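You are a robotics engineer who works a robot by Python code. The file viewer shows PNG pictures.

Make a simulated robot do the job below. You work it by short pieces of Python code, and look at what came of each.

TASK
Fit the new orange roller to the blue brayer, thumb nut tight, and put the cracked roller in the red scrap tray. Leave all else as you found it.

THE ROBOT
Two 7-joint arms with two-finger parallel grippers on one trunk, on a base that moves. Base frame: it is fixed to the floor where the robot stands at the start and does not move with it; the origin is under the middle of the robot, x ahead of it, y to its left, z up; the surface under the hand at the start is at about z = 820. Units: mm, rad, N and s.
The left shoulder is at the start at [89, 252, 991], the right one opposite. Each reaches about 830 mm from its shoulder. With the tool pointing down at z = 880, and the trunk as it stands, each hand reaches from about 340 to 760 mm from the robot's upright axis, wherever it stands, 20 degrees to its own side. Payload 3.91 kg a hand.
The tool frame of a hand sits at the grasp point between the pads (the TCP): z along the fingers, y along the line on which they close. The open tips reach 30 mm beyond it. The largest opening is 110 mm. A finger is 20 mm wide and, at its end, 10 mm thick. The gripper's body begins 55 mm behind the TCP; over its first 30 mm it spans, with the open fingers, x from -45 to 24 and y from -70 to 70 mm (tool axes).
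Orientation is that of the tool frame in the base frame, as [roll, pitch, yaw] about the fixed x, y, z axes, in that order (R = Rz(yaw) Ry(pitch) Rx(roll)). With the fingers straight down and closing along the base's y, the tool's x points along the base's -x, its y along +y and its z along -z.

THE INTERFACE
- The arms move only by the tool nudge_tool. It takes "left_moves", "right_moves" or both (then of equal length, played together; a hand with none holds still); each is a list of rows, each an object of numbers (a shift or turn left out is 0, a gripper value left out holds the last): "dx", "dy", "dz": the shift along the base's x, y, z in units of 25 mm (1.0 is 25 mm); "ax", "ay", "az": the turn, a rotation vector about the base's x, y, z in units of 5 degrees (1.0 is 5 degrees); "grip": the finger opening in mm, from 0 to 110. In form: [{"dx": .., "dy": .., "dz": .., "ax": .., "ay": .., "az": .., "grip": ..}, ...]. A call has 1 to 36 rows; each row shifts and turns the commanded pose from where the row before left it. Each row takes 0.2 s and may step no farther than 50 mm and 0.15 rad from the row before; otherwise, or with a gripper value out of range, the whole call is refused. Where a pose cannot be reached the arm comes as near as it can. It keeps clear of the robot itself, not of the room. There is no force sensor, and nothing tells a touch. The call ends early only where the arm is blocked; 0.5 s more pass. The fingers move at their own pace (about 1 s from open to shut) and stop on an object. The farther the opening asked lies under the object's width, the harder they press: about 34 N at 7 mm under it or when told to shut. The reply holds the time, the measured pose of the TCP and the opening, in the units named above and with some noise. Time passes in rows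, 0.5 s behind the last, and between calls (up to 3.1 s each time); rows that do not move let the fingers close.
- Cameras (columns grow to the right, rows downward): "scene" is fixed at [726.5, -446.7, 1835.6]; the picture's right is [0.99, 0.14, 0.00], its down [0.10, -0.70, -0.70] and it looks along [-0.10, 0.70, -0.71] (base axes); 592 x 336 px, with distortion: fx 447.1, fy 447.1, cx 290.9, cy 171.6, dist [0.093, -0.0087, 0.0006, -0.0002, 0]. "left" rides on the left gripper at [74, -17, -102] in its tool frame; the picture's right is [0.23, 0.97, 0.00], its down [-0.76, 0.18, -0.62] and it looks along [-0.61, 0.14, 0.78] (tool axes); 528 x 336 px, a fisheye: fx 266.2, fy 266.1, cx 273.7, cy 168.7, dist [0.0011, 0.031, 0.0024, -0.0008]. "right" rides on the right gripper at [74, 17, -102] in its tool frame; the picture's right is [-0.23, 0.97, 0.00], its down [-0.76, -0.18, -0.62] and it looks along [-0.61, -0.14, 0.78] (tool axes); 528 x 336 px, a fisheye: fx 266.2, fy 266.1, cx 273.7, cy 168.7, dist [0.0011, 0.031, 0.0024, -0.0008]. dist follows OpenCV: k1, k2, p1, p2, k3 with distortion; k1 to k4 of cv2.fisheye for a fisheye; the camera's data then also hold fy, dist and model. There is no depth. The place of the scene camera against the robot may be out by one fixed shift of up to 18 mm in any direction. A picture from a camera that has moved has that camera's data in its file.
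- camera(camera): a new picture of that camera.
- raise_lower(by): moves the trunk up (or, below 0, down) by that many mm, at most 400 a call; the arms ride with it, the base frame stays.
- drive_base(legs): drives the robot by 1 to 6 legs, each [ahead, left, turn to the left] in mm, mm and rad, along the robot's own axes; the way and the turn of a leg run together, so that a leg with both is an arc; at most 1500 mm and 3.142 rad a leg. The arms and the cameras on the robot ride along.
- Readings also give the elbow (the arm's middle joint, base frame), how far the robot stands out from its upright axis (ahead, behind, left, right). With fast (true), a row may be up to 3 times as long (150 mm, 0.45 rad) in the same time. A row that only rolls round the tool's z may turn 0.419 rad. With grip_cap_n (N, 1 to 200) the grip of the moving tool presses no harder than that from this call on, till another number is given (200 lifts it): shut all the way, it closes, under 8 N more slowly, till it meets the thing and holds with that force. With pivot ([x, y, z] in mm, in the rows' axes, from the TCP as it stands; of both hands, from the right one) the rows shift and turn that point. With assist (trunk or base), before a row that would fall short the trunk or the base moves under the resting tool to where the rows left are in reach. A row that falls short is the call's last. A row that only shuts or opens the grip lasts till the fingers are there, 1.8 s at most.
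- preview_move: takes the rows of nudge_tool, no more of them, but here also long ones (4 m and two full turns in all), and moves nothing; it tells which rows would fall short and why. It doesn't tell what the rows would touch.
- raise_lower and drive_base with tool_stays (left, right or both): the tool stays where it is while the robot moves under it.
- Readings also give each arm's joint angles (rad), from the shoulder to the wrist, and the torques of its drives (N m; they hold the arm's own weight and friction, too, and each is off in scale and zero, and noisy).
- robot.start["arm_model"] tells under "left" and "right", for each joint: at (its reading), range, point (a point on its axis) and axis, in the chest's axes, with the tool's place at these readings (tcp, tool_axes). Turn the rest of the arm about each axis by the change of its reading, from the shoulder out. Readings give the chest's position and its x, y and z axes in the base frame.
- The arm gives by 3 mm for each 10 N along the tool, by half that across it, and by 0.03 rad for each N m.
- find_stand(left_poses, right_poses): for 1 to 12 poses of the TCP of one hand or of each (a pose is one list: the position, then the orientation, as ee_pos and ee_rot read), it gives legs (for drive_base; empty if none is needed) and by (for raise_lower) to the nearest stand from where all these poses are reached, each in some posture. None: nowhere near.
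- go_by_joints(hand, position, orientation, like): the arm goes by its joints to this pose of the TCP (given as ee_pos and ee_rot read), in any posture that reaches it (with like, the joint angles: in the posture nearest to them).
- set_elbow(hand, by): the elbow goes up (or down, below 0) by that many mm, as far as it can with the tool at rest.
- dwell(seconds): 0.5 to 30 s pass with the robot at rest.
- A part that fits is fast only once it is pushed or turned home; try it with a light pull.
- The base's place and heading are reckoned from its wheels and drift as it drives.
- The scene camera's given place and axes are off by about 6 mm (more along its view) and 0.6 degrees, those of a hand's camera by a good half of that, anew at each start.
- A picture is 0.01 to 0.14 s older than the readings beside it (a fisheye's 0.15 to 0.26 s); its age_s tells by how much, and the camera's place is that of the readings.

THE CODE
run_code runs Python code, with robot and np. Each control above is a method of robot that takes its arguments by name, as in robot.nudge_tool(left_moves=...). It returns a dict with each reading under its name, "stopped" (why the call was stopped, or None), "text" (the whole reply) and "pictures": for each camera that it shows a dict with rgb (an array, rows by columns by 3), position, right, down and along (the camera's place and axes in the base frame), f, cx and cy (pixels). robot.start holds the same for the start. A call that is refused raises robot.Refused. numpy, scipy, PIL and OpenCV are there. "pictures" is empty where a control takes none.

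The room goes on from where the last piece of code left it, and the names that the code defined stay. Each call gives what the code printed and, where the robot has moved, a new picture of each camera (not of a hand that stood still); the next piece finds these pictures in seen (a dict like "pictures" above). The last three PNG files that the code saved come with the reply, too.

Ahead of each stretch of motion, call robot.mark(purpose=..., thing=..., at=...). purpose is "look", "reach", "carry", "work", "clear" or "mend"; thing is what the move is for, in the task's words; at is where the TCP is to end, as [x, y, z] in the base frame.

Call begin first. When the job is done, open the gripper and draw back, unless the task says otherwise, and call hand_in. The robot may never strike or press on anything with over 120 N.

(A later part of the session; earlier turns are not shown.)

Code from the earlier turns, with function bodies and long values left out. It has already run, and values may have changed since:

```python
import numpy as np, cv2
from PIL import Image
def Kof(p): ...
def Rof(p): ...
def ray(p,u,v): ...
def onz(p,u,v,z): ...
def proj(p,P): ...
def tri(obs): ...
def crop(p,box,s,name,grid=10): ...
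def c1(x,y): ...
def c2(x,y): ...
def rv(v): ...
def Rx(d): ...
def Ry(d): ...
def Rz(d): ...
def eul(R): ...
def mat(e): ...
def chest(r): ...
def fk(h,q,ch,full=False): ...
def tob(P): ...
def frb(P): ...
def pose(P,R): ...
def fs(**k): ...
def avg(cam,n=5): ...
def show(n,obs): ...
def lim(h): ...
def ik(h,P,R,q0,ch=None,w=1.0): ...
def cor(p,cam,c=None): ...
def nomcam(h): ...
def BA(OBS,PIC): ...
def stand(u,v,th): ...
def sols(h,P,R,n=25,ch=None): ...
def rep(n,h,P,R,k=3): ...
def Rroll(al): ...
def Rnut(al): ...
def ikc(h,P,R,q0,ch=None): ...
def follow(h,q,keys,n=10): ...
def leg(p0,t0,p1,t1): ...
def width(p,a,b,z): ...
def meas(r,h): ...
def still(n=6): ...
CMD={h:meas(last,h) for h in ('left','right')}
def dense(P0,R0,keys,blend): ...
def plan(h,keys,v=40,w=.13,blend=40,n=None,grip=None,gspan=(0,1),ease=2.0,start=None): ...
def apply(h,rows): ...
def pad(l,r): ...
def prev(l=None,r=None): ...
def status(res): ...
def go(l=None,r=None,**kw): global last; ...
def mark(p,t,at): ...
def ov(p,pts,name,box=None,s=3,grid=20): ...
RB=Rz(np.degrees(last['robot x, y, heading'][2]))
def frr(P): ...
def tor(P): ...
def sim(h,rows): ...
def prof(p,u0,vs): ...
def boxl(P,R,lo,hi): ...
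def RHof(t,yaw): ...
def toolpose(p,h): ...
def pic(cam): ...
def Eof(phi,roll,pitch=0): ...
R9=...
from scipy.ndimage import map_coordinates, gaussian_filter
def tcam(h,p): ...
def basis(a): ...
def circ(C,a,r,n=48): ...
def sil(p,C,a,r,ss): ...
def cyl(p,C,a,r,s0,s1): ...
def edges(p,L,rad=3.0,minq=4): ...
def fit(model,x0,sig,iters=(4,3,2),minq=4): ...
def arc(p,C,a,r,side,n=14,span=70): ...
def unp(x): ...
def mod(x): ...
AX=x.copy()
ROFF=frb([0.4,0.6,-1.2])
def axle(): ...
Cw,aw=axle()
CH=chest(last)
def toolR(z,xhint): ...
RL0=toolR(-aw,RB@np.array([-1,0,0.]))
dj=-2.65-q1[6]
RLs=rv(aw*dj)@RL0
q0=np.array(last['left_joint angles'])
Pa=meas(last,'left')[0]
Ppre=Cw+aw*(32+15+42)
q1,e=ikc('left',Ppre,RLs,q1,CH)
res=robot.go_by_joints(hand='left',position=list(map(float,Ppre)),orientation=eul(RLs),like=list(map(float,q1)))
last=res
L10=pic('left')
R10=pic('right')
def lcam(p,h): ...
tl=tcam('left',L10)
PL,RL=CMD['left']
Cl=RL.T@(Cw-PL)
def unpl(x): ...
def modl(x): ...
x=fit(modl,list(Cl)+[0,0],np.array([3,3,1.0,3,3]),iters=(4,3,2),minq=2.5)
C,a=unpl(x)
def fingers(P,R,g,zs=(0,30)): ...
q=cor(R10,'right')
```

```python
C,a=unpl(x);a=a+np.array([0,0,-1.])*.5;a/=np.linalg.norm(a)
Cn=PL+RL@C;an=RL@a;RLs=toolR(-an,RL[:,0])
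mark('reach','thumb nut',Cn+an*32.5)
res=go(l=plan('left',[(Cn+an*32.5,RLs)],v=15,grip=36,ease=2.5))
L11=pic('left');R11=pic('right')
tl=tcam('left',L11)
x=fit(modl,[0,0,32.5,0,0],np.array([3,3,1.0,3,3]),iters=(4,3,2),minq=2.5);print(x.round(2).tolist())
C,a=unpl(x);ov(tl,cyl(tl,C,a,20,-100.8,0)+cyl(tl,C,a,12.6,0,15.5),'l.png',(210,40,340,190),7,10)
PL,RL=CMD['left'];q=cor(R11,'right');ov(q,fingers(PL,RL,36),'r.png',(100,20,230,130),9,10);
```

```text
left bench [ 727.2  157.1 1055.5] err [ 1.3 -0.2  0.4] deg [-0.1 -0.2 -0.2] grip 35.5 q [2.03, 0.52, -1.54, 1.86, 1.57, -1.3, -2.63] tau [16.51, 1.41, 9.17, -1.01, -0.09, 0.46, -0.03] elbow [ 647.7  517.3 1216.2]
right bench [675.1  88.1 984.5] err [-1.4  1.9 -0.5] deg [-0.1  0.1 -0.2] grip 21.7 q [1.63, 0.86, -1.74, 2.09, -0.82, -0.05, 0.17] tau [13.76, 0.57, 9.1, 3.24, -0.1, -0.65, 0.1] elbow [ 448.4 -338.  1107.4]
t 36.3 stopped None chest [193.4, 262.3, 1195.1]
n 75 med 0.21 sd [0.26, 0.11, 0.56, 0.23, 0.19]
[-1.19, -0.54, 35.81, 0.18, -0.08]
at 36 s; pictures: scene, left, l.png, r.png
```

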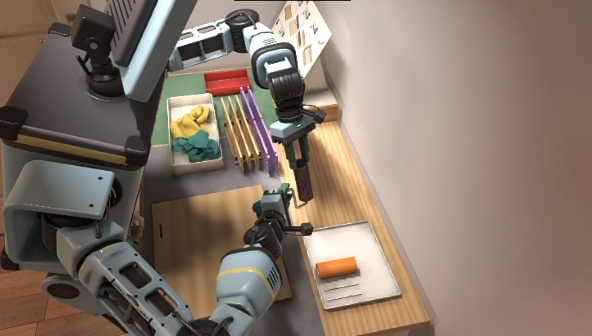

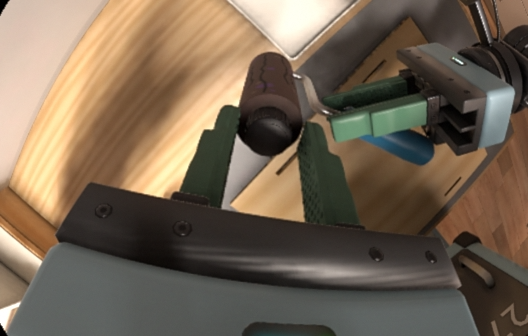

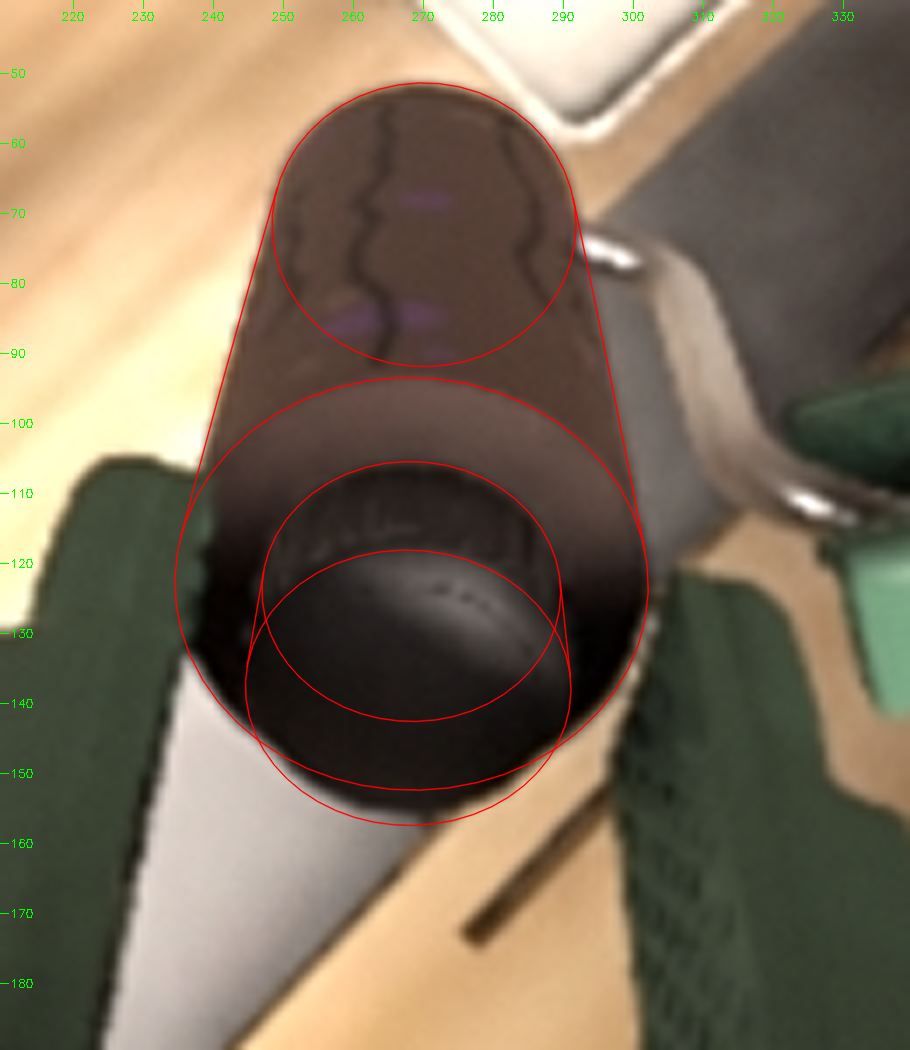

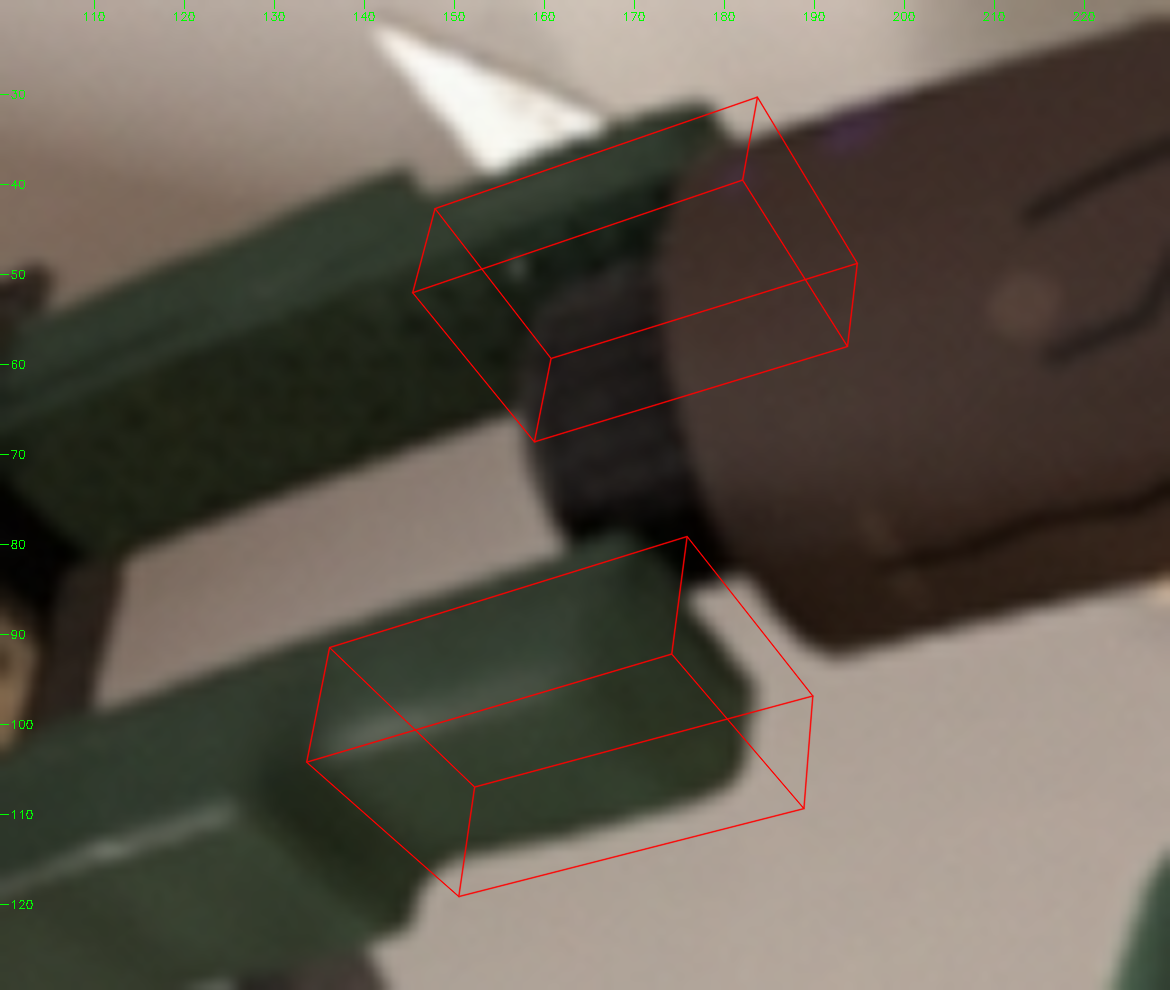

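```python
def roll(h,ang,step=.3,R=None):
    # ang: about the tool's -z (positive = anticlockwise seen from the wrist)
    R=CMD[h][1] if R is None else R;N=max(2,int(np.ceil(abs(ang)/step))+1)
    w=np.ones(N);w[0]=w[-1]=.5;w*=ang/w.sum()
    return [dict(zip(('ax','ay','az'),map(float,np.degrees(-R[:,2]*d)/5))) for d in w]
def sh(v,**k): return dict(zip(('dx','dy','dz'),map(float,np.array(v)/25)),**k)
PL,RL=CMD['left'];d=RL@np.array([-1.0,-.5,3.3])
mark('work','thumb nut',PL+d)
res=go(l=[sh(d/2),sh(d/2),{'grip':0.},{'dx':0.}])
NUT0=(CMD['left'][0].copy(),CMD['left'][1].copy());L12=pic('left');R12=pic('right')
res=go(l=roll('left',0.7,.14))
L13=pic('left');R13=pic('right')
def two(p,q,box,s,name): Image.fromarray(np.hstack([crop(p,box,s,name,10),crop(q,box,s,name,10)])).save(name)
two(L12,L13,(210,40,340,190),6,'l.png');two(R12,R13,(120,0,400,140),3,'r.png')
```

```text
left bench [ 726.6  158.2 1051.7] err [0.5 0.9 0.1] deg [-0.1 -0.2 -0.2] grip 23.9 q [2.02, 0.52, -1.54, 1.86, 1.56, -1.3, -2.63] tau [16.35, 1.18, 9.08, -0.64, 0.04, 0.43, -0.01] elbow [ 646.8  519.2 1213.1]
right bench [676.3  88.4 983.1] err [-0.2  2.2 -1.9] deg [-0.2  0.3 -0.3] grip 21.7 q [1.63, 0.86, -1.74, 2.09, -0.82, -0.05, 0.17] tau [14.86, -0.14, 9.68, 3.53, -0.17, -0.73, -0.03] elbow [ 446.  -337.4 1107.7]
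t 37.6 stopped None chest [193.4, 262.3, 1195.1]
left bench [ 726.3  158.9 1051.2] err [ 0.2  1.6 -0.4] deg [-0.3 -0.1 -0.2] grip 23.9 q [2.02, 0.52, -1.55, 1.86, 1.56, -1.29, -1.93] tau [15.59, 1.68, 8.72, -1.31, -0.16, -0.07, -0.03] elbow [ 648.8  518.8 1216.2]
right bench [675.7  88.6 983.5] err [-0.7  2.5 -1.5] deg [-0.6  0.2 -0.1] grip 21.7 q [1.62, 0.85, -1.74, 2.08, -0.82, -0.04, 0.17] tau [15.04, 0.62, 9.09, 3.23, -0.02, -0.86, 0.12] elbow [ 445.2 -335.1 1112.5]
t 39.3 stopped None chest [193.1, 264.1, 1197.4]
at 39 s; pictures: scene, left, l.png, r.png
```

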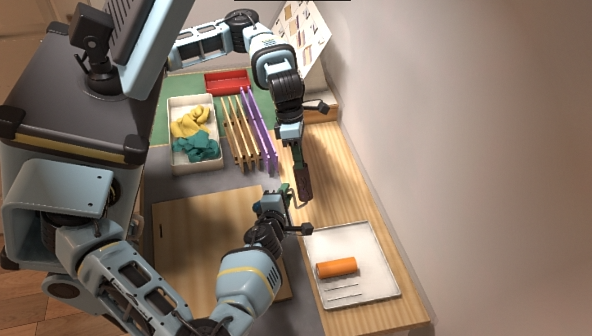

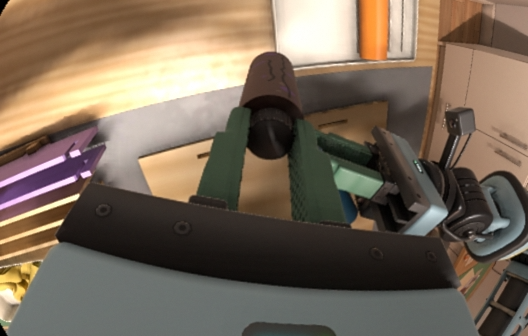

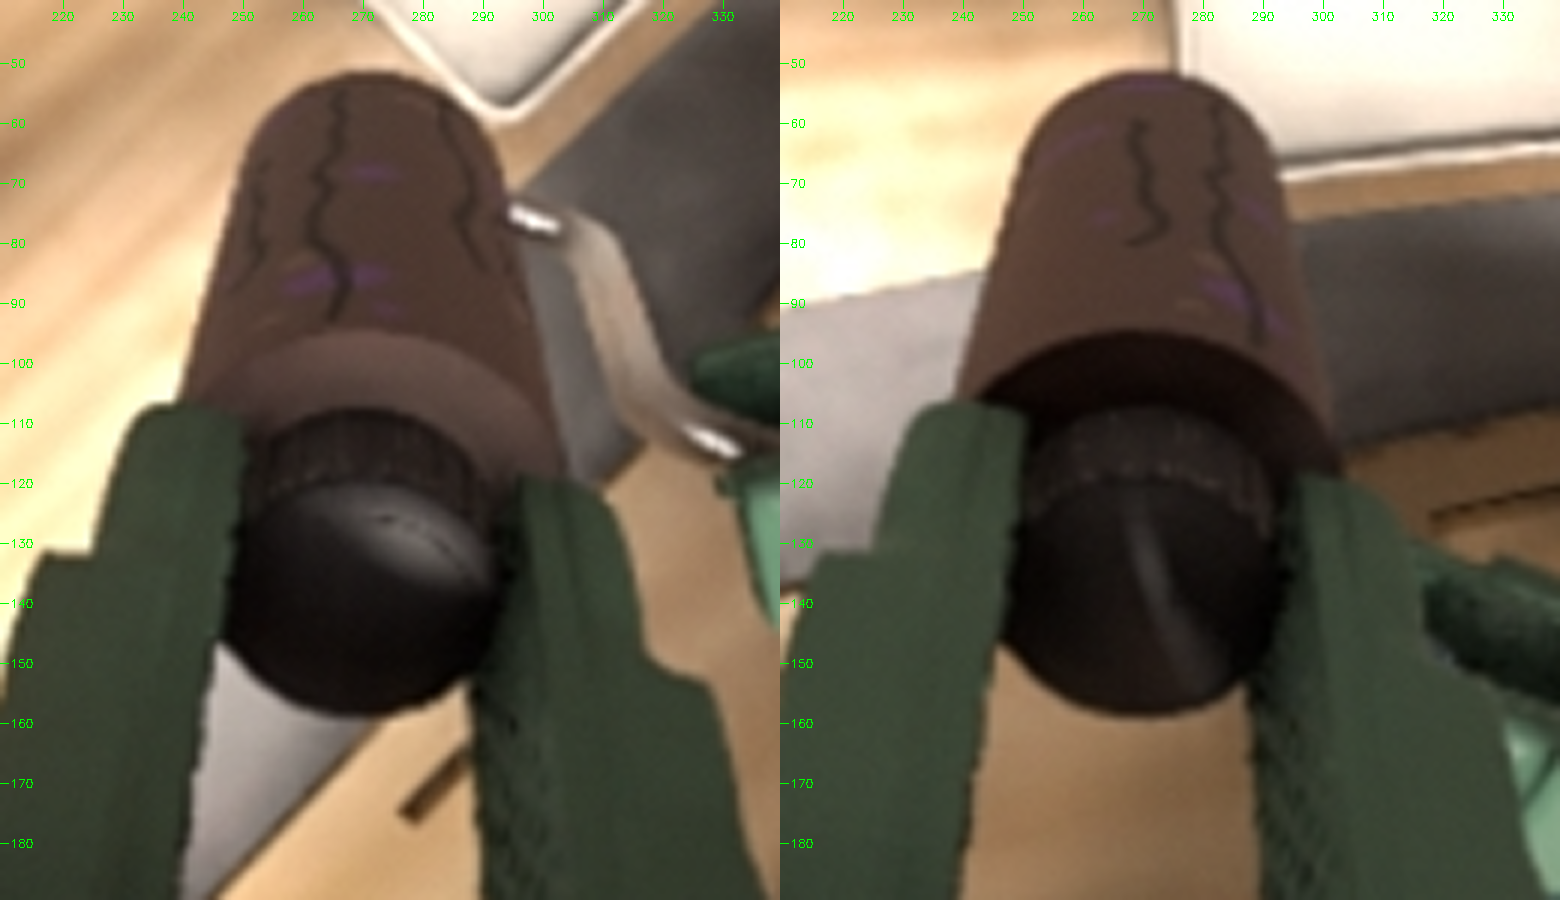

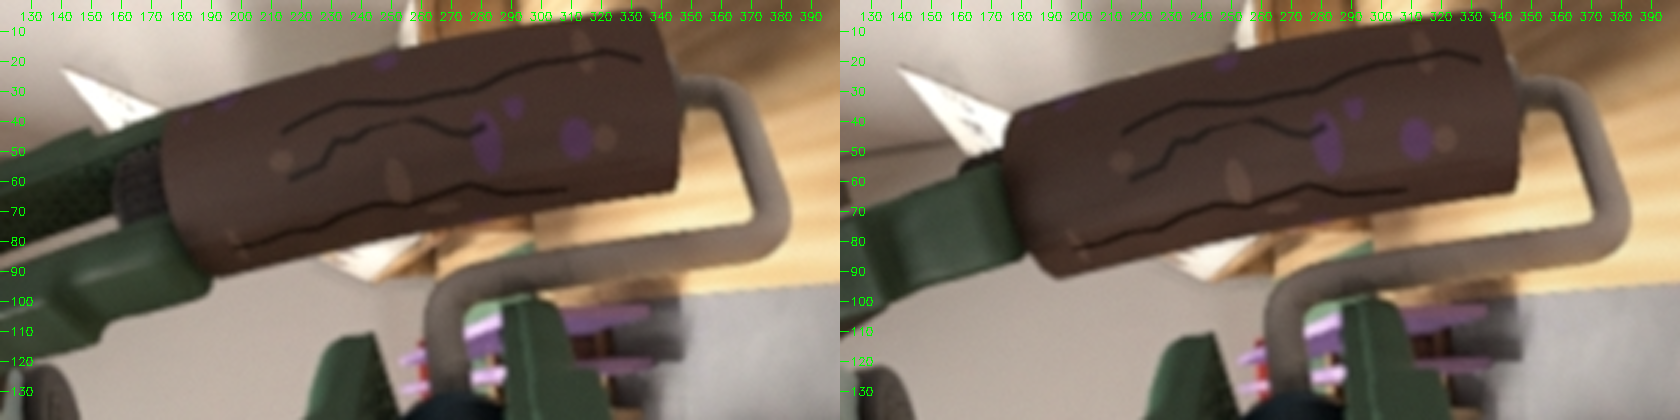

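```python
an=-CMD['left'][1][:,2]
res=go(l=[sh(an*1.2)]+roll('left',4.7,.33));TURN=5.4
L14=pic('left');R14=pic('right')
two(L12,L14,(210,40,340,190),6,'l.png');two(R12,R14,(120,10,240,130),7,'r.png')
def modl2(x):
    C,a=unpl(x);r,Ln=20,100.8;p=tl
    return [(p,L) for L in sil(p,C,a,r,np.linspace(-Ln+4,-25,12))]+[(p,arc(p,C,a,r,1,16,45)),(p,arc(p,C-a*Ln,a,r,1,14,80))]
for p in (L12,L13,L14):
    tl=tcam('left',p);print(fit(modl2,[0,0,33,0,0],np.array([.3,.5,3,3,3]),iters=(5,3,2),minq=2.5).round(2).tolist())
```

```text
left bench [ 726.2  158.2 1052.4] err [ 0.2  0.5 -0.3] deg [-0.1 -0.2  0.1] grip 23.9 q [2.03, 0.52, -1.55, 1.86, 1.56, -1.29, 2.77] tau [15.8, -0.32, 8.93, 0.03, 0.44, 0.59, 0.02] elbow [ 648.5  519.3 1215.5]
right bench [675.6  87.4 983.9] err [-0.8  1.3 -1.1] deg [-0.2  0.3 -0.2] grip 21.7 q [1.61, 0.86, -1.73, 2.09, -0.83, -0.04, 0.17] tau [15.38, 0.0, 9.93, 3.22, -0.14, -1.08, 0.09] elbow [ 443.7 -336.6 1107.5]
t 43.1 stopped None chest [193.5, 262.7, 1195.6]
n 58 med 0.1 sd [0.36, 0.15, 0.95, 0.26, 0.21]
[0.44, 0.12, 30.59, 0.21, -0.34]
n 59 med 0.1 sd [0.52, 0.13, 1.33, 0.3, 0.17]
[0.56, -0.25, 30.21, 0.31, -0.2]
n 59 med 0.09 sd [0.34, 0.14, 0.91, 0.25, 0.19]
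[0.84, 0.62, 31.06, -0.05, -0.17]
at 43 s; pictures: scene, left, l.png, r.png
```

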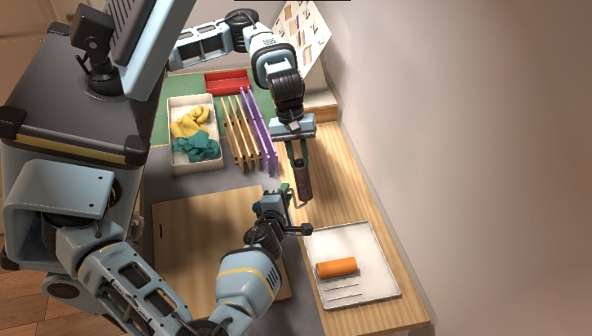

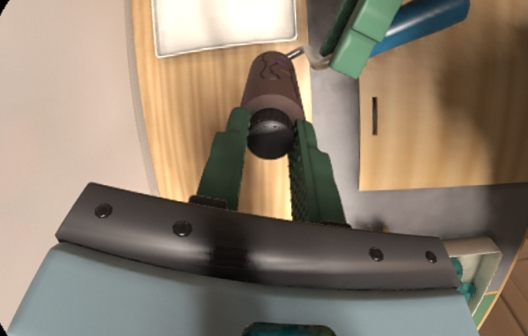

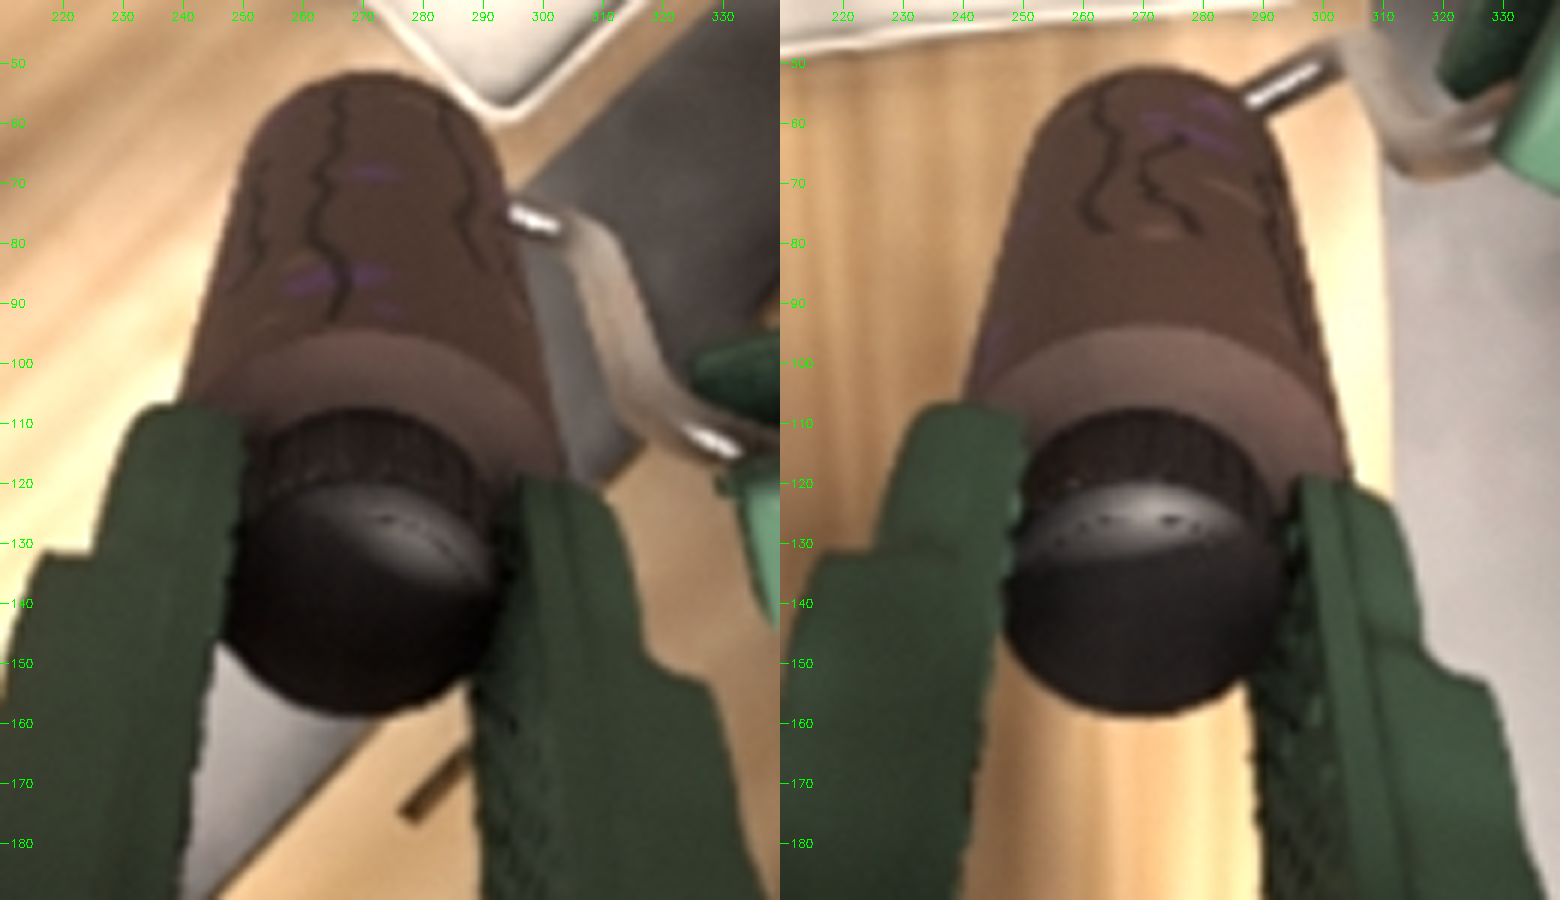

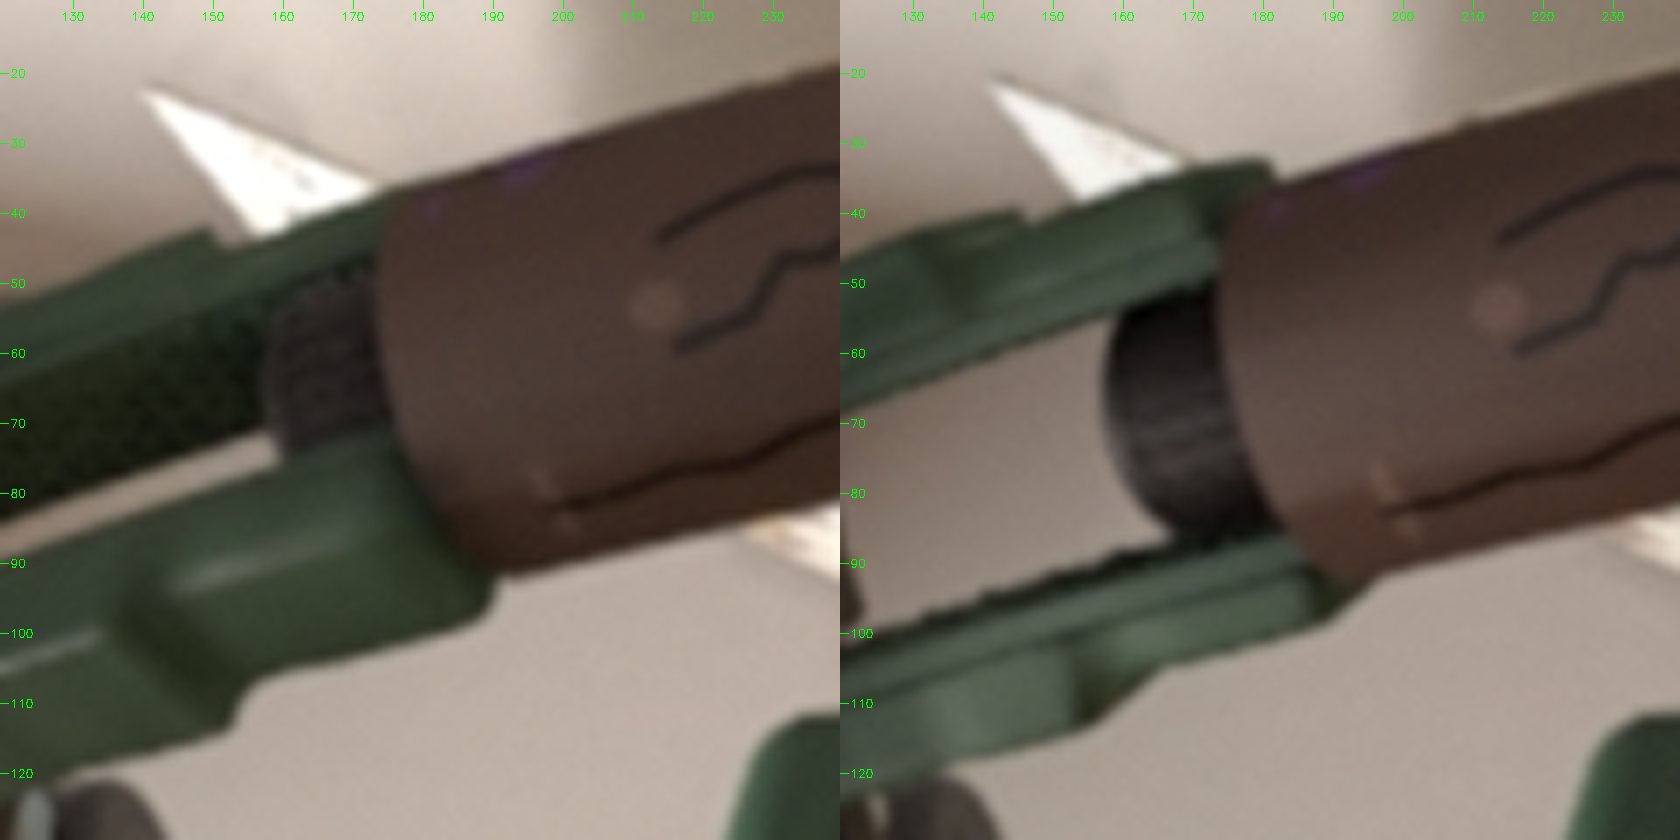

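```python
def nuttop(p,row=64):
    im=p['rgb'].astype(float);g=im[row-2:row+3,135:170].mean((0,2));d=-np.diff(gaussian_filter(g,.6));k=d.argmax();
    return round(135+k+.5+.5*(d[k-1]-d[k+1])/(d[k-1]-2*d[k]+d[k+1]),2)
def rim(p):
    im=p['rgb'].astype(float);g=im[78:100,265:275].mean((1,2));d=np.abs(np.diff(gaussian_filter(g,.6)));k=d[1:-1].argmax()+1
    return round(78+k+.5+.5*(d[k-1]-d[k+1])/(d[k-1]-2*d[k]+d[k+1]),2)
res=go(l=[sh(an*1.5),sh(an*1.5)])
L15=pic('left');R15=pic('right')
print([nuttop(p) for p in (R9,R10,R11,R12,R14,R15)],[rim(p) for p in (L12,L13,L14,L15)])
two(L14,L15,(210,40,340,190),6,'l.png');two(R14,R15,(120,10,240,130),7,'r.png')
```

```text
left bench [ 726.6  157.5 1055.4] err [ 0.9 -1.1 -0.2] deg [ 0.1 -0.4  0. ] grip 23.9 q [2.03, 0.52, -1.55, 1.86, 1.57, -1.3, 2.77] tau [17.78, 1.16, 10.12, 0.46, 0.34, 0.67, 0.04] elbow [ 646.   517.6 1220.6]
right bench [676.3  88.5 985.3] err [-0.1  2.3  0.3] deg [ 0.1  0.1 -0.3] grip 21.7 q [1.61, 0.86, -1.72, 2.09, -0.83, -0.04, 0.17] tau [13.06, 1.28, 8.49, 1.81, -0.07, -0.64, 0.07] elbow [ 444.1 -335.  1107.1]
t 43.9 stopped None chest [193.6, 262.7, 1195.6]
[np.float64(157.62), np.float64(157.56), np.float64(158.92), np.float64(159.61), np.float64(157.09), np.float64(157.05)] [np.float64(94.58), np.float64(94.54), np.float64(94.05), np.float64(93.94)]
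at 44 s; pictures: scene, l.png, r.png
```

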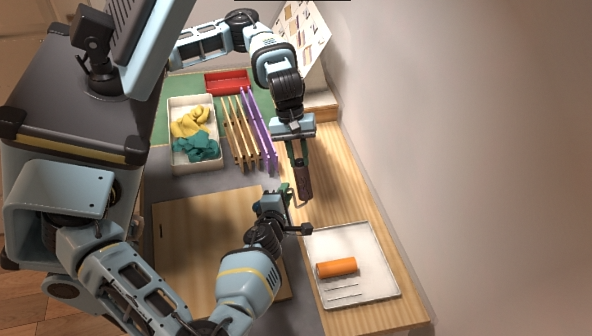

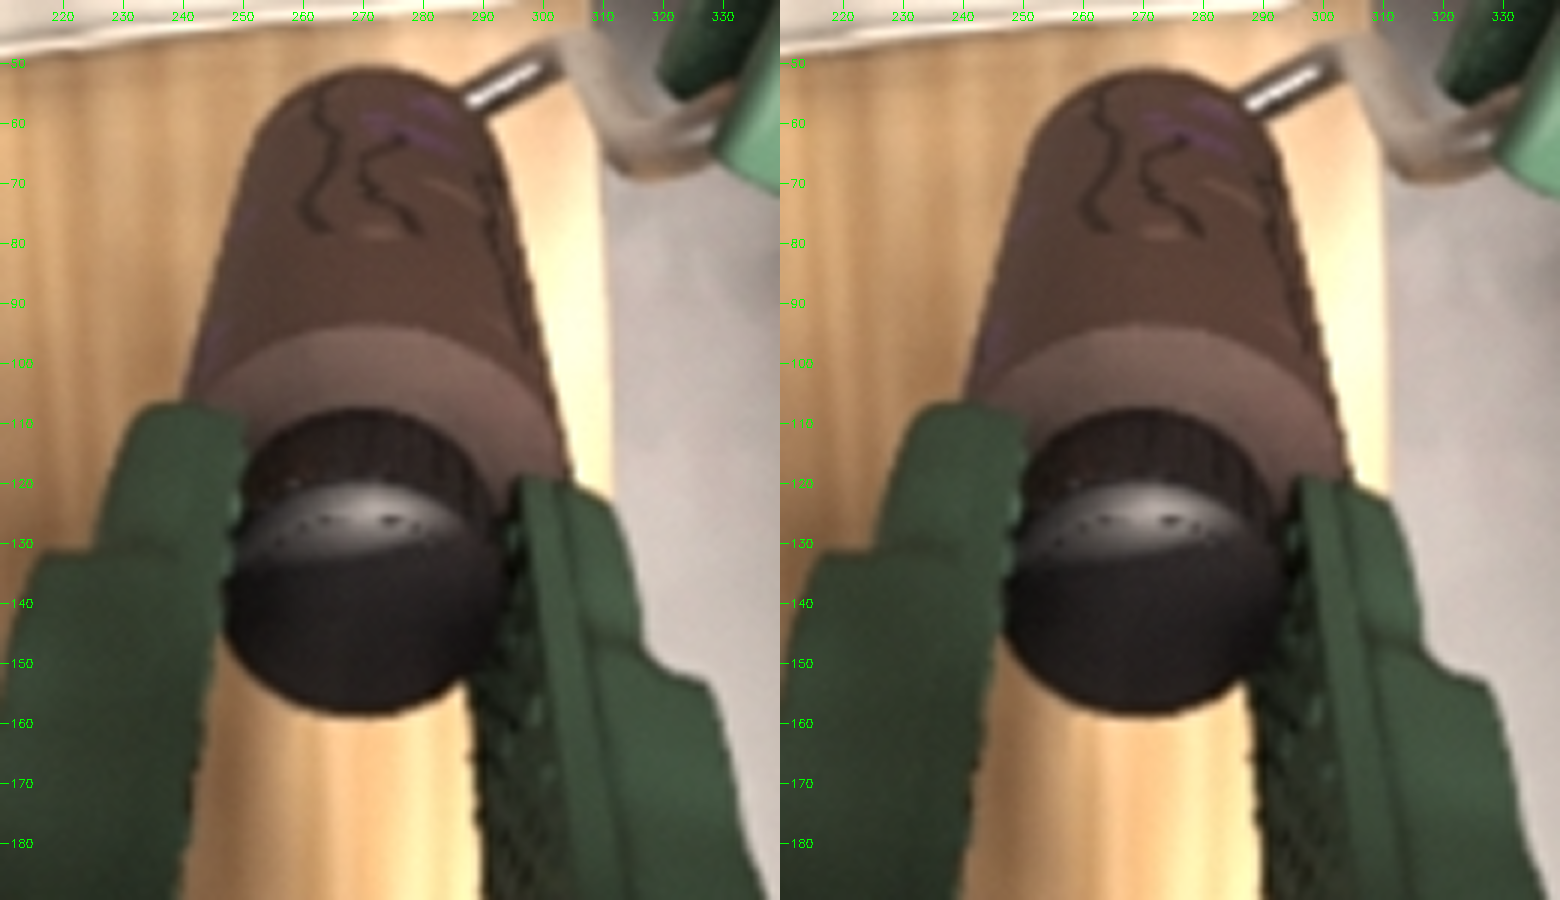

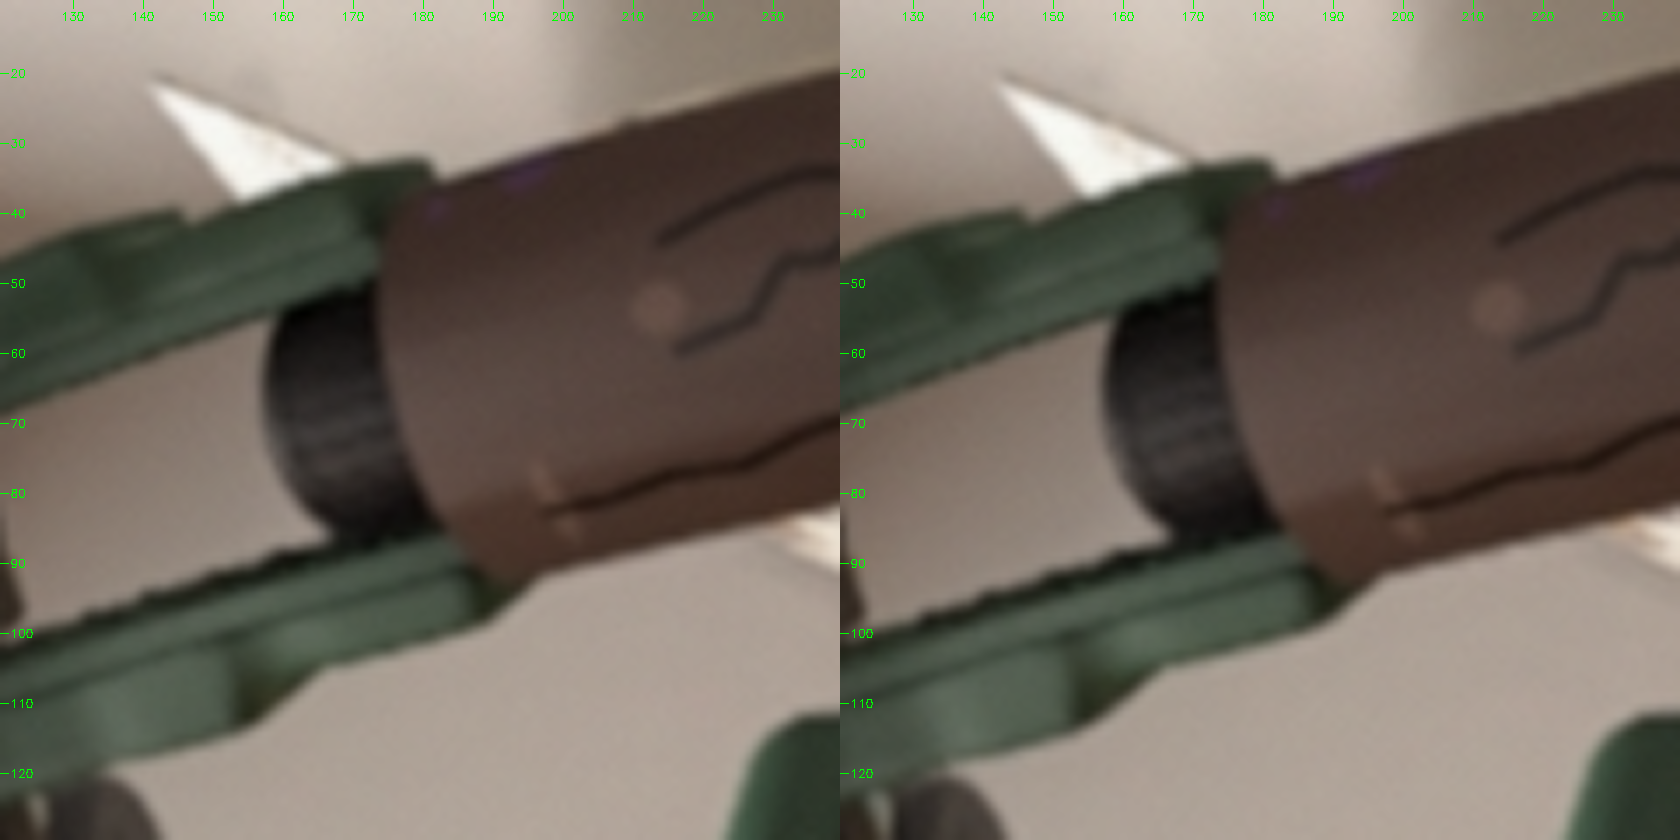

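```python
def height(): return float((CMD['left'][0]-NUT0[0])@an)
def unscrew(h0):
    global TURN
    mark('work','thumb nut',NUT0[0]+an*(h0+3.3))
    rows=[sh(an*(h0-height()),grip=34.),{'dx':0.}]+roll('left',-5.5,.4)+[{'grip':0.}]
    go(l=rows)
    res=go(l=[sh(an*1.3)]+roll('left',5.5,.36)+[sh(an*2.0)]);TURN+=5.5
    L=pic('left');R=pic('right');print('turns',TURN/6.283,'top',nuttop(R),'rim',rim(L))
    two(L14,L,(210,40,340,190),5,'l.png');two(R14,R,(120,10,240,130),6,'r.png');return L,R
L16,R16=unscrew(0.7)
```

```text
left bench [ 726.3  157.  1052.7] err [ 0.2 -0.5  0.4] deg [ 0.2 -0.  -0.2] grip 23.9 q [2.02, 0.52, -1.56, 1.86, 1.56, -1.29, -2.74] tau [16.1, 1.56, 9.21, -1.33, -0.19, 0.49, 0.02] elbow [ 644.1  520.1 1218.6]
right bench [674.6  88.1 984.4] err [-1.9  2.  -0.6] deg [-0.   0.1 -0.3] grip 21.7 q [1.6, 0.86, -1.72, 2.08, -0.83, -0.04, 0.17] tau [14.52, 0.5, 8.91, 3.34, -0.05, -0.78, 0.04] elbow [ 446.3 -338.3 1107.4]
t 48.2 stopped None chest [193.2, 262.9, 1197.8]
left bench [ 724.6  160.  1055. ] err [-1.   1.4 -0.4] deg [-0.1 -0.3  0.4] grip 23.8 q [2.04, 0.52, -1.56, 1.86, 1.57, -1.29, 2.78] tau [17.23, 1.05, 10.3, -0.03, 0.55, 0.54, 0.03] elbow [ 649.9  520.8 1221.8]
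right bench [675.6  89.4 985.8] err [-0.9  3.2  0.8] deg [-0.1 -0.1  0.3] grip 21.7 q [1.59, 0.86, -1.7, 2.08, -0.83, -0.03, 0.17] tau [13.71, 1.01, 8.08, 1.41, 0.02, -0.84, 0.12] elbow [ 443.8 -335.3 1106.2]
t 52.5 stopped None chest [192.7, 263.1, 1198.6]
turns 1.7348400445646983 top 156.16 rim 93.22
at 52 s; pictures: scene, l.png, r.png
```

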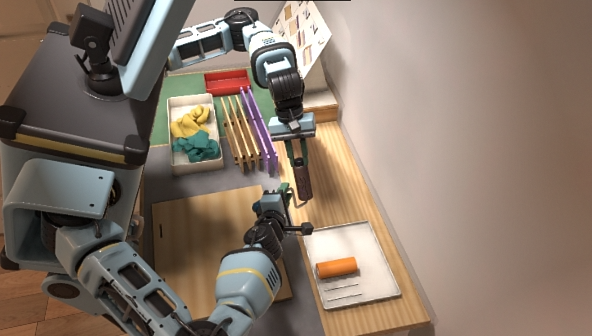

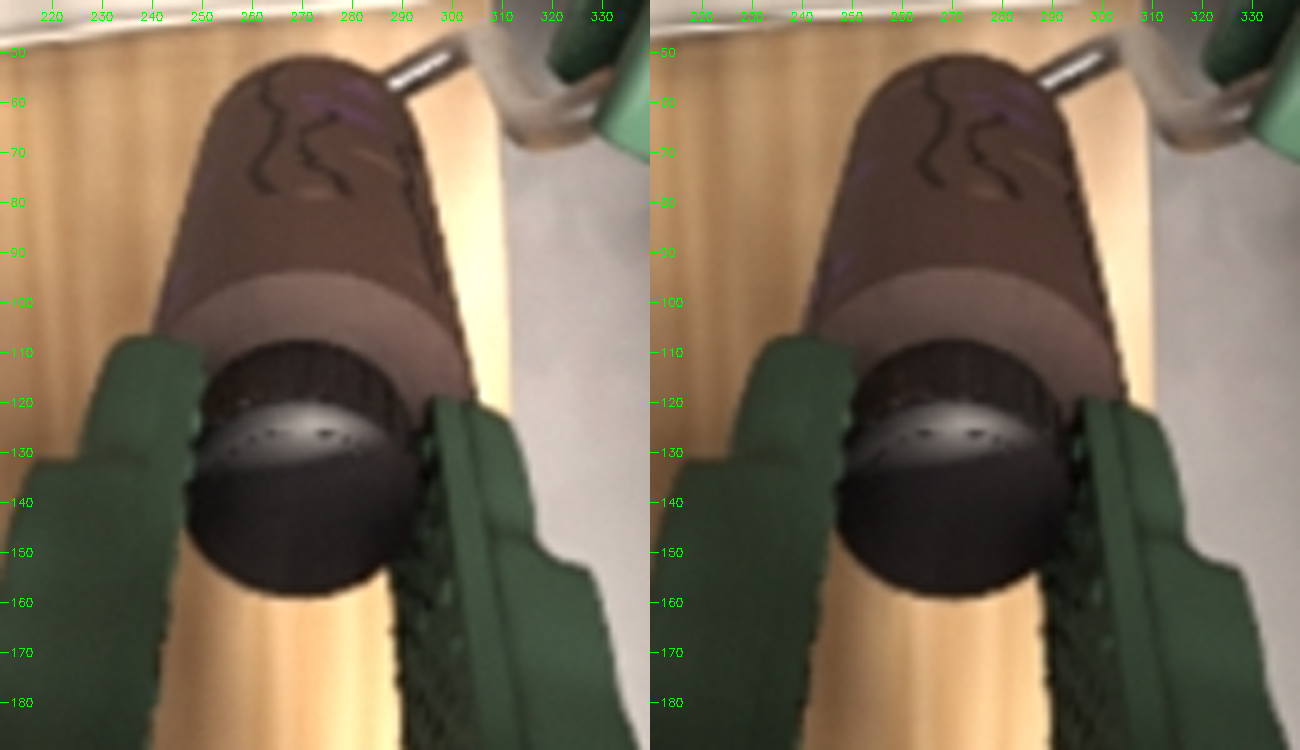

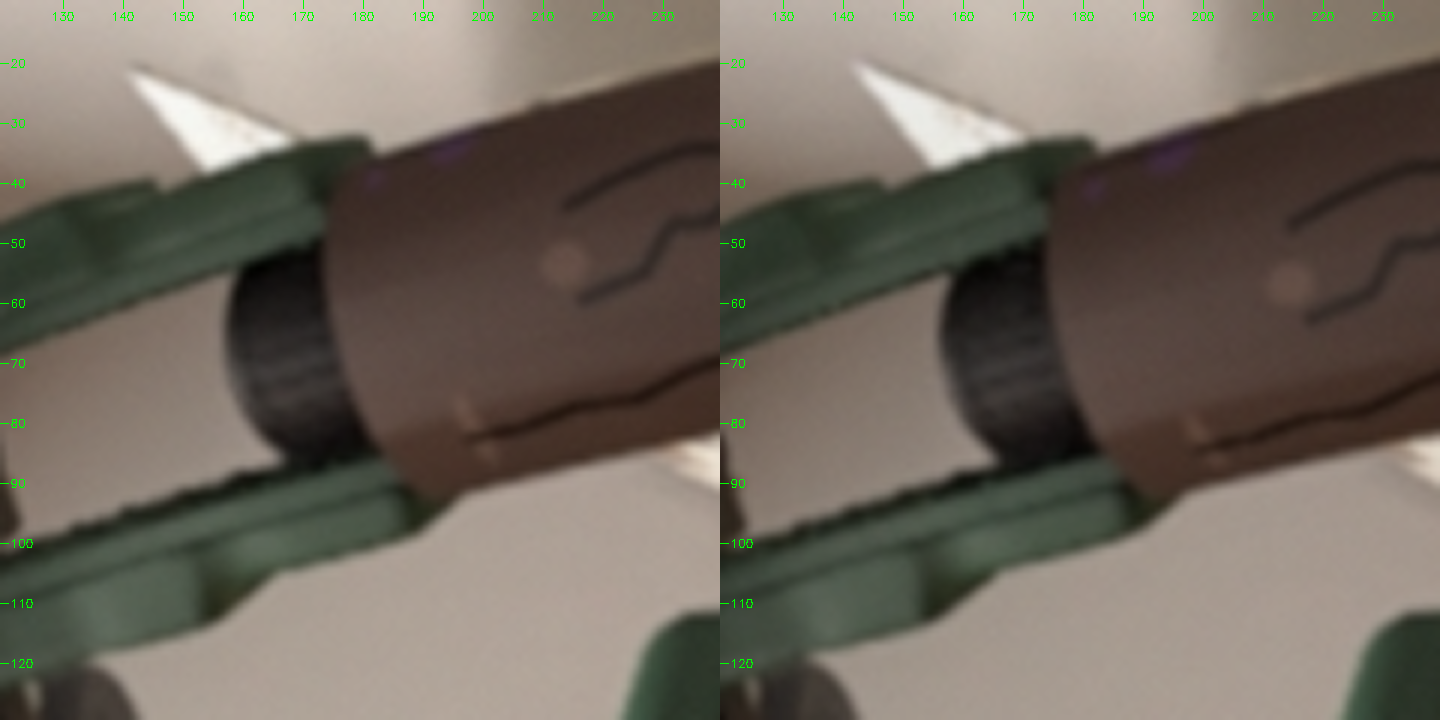

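```python
tops=[157.05,156.16]
for k in range(2):
    L17,R17=unscrew(TURN/6.283*1.0-.1);tops.append(nuttop(R17))
    if tops[-2]-tops[-1]>1.6: break
print(tops)
```

```text
left bench [ 726.2  158.6 1052.5] err [ 0.3  0.8 -0.6] deg [ 0.3  0.2 -0.2] grip 23.9 q [2.03, 0.52, -1.55, 1.85, 1.57, -1.3, -2.74] tau [16.39, 0.94, 9.74, -0.72, 0.01, 0.4, 0.04] elbow [ 647.8  517.2 1216.4]
right bench [676.4  87.  985.2] err [-0.   0.9  0.2] deg [-0.1  0.2 -0.1] grip 21.7 q [1.61, 0.86, -1.72, 2.08, -0.83, -0.04, 0.17] tau [14.39, 0.54, 9.17, 3.23, -0.11, -0.56, 0.07] elbow [ 446.1 -335.8 1110. ]
t 56.7 stopped None chest [193.2, 263.5, 1196.0]
left bench [ 725.5  159.7 1056.3] err [-0.1  0.9  0. ] deg [ 0.1 -0.2  0.2] grip 23.9 q [2.03, 0.52, -1.54, 1.86, 1.56, -1.3, 2.78] tau [17.5, 0.26, 9.75, 0.27, 0.35, 0.33, -0.05] elbow [ 647.1  520.8 1215.4]
right bench [675.7  88.7 983.9] err [-0.7  2.5 -1.1] deg [ 0.2 -0.   0.3] grip 21.7 q [1.59, 0.86, -1.7, 2.08, -0.83, -0.03, 0.17] tau [13.44, 1.71, 8.69, 1.95, -0.07, -0.87, 0.12] elbow [ 443.6 -336.3 1105.7]
t 60.8 stopped None chest [193.1, 263.4, 1196.2]
turns 2.6102180487028486 top 155.28 rim 94.08
left bench [ 726.5  157.4 1053.8] err [ 0.7 -0.7 -0.2] deg [0.1 0.1 0.1] grip 23.8 q [2.04, 0.52, -1.55, 1.86, 1.57, -1.3, -2.73] tau [16.85, 1.48, 9.36, -0.61, 0.06, 0.45, 0.04] elbow [ 648.   521.3 1218.3]
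right bench [676.6  88.  982.7] err [ 0.1  1.9 -2.3] deg [-0.   0.1 -0. ] grip 21.7 q [1.61, 0.86, -1.72, 2.08, -0.83, -0.04, 0.17] tau [14.05, 0.19, 8.98, 3.15, -0.11, -0.53, 0.06] elbow [ 446.6 -338.3 1105.5]
t 65.0 stopped None chest [193.4, 263.5, 1195.5]
left bench [ 725.6  159.6 1055.1] err [ 0.2  0.5 -2. ] deg [ 0.2 -0.1  0.1] grip 23.8 q [2.05, 0.52, -1.55, 1.86, 1.58, -1.29, 2.78] tau [17.55, 1.15, 10.04, -0.09, 0.48, 0.41, 0.0] elbow [ 645.9  519.4 1222.3]
right bench [676.1  89.4 984.9] err [-0.3  3.3 -0.1] deg [0.1 0.1 0.2] grip 21.7 q [1.61, 0.86, -1.71, 2.09, -0.83, -0.03, 0.17] tau [13.37, 1.54, 8.22, 1.74, -0.13, -0.86, -0.01] elbow [ 444.5 -335.8 1103.8]
t 69.1 stopped None chest [195.1, 262.1, 1195.6]
turns 3.4855960528409993 top 154.14 rim 94.39
[157.05, 156.16, np.float64(155.28), np.float64(154.14)]
at 69 s; pictures: scene, l.png, r.png
```

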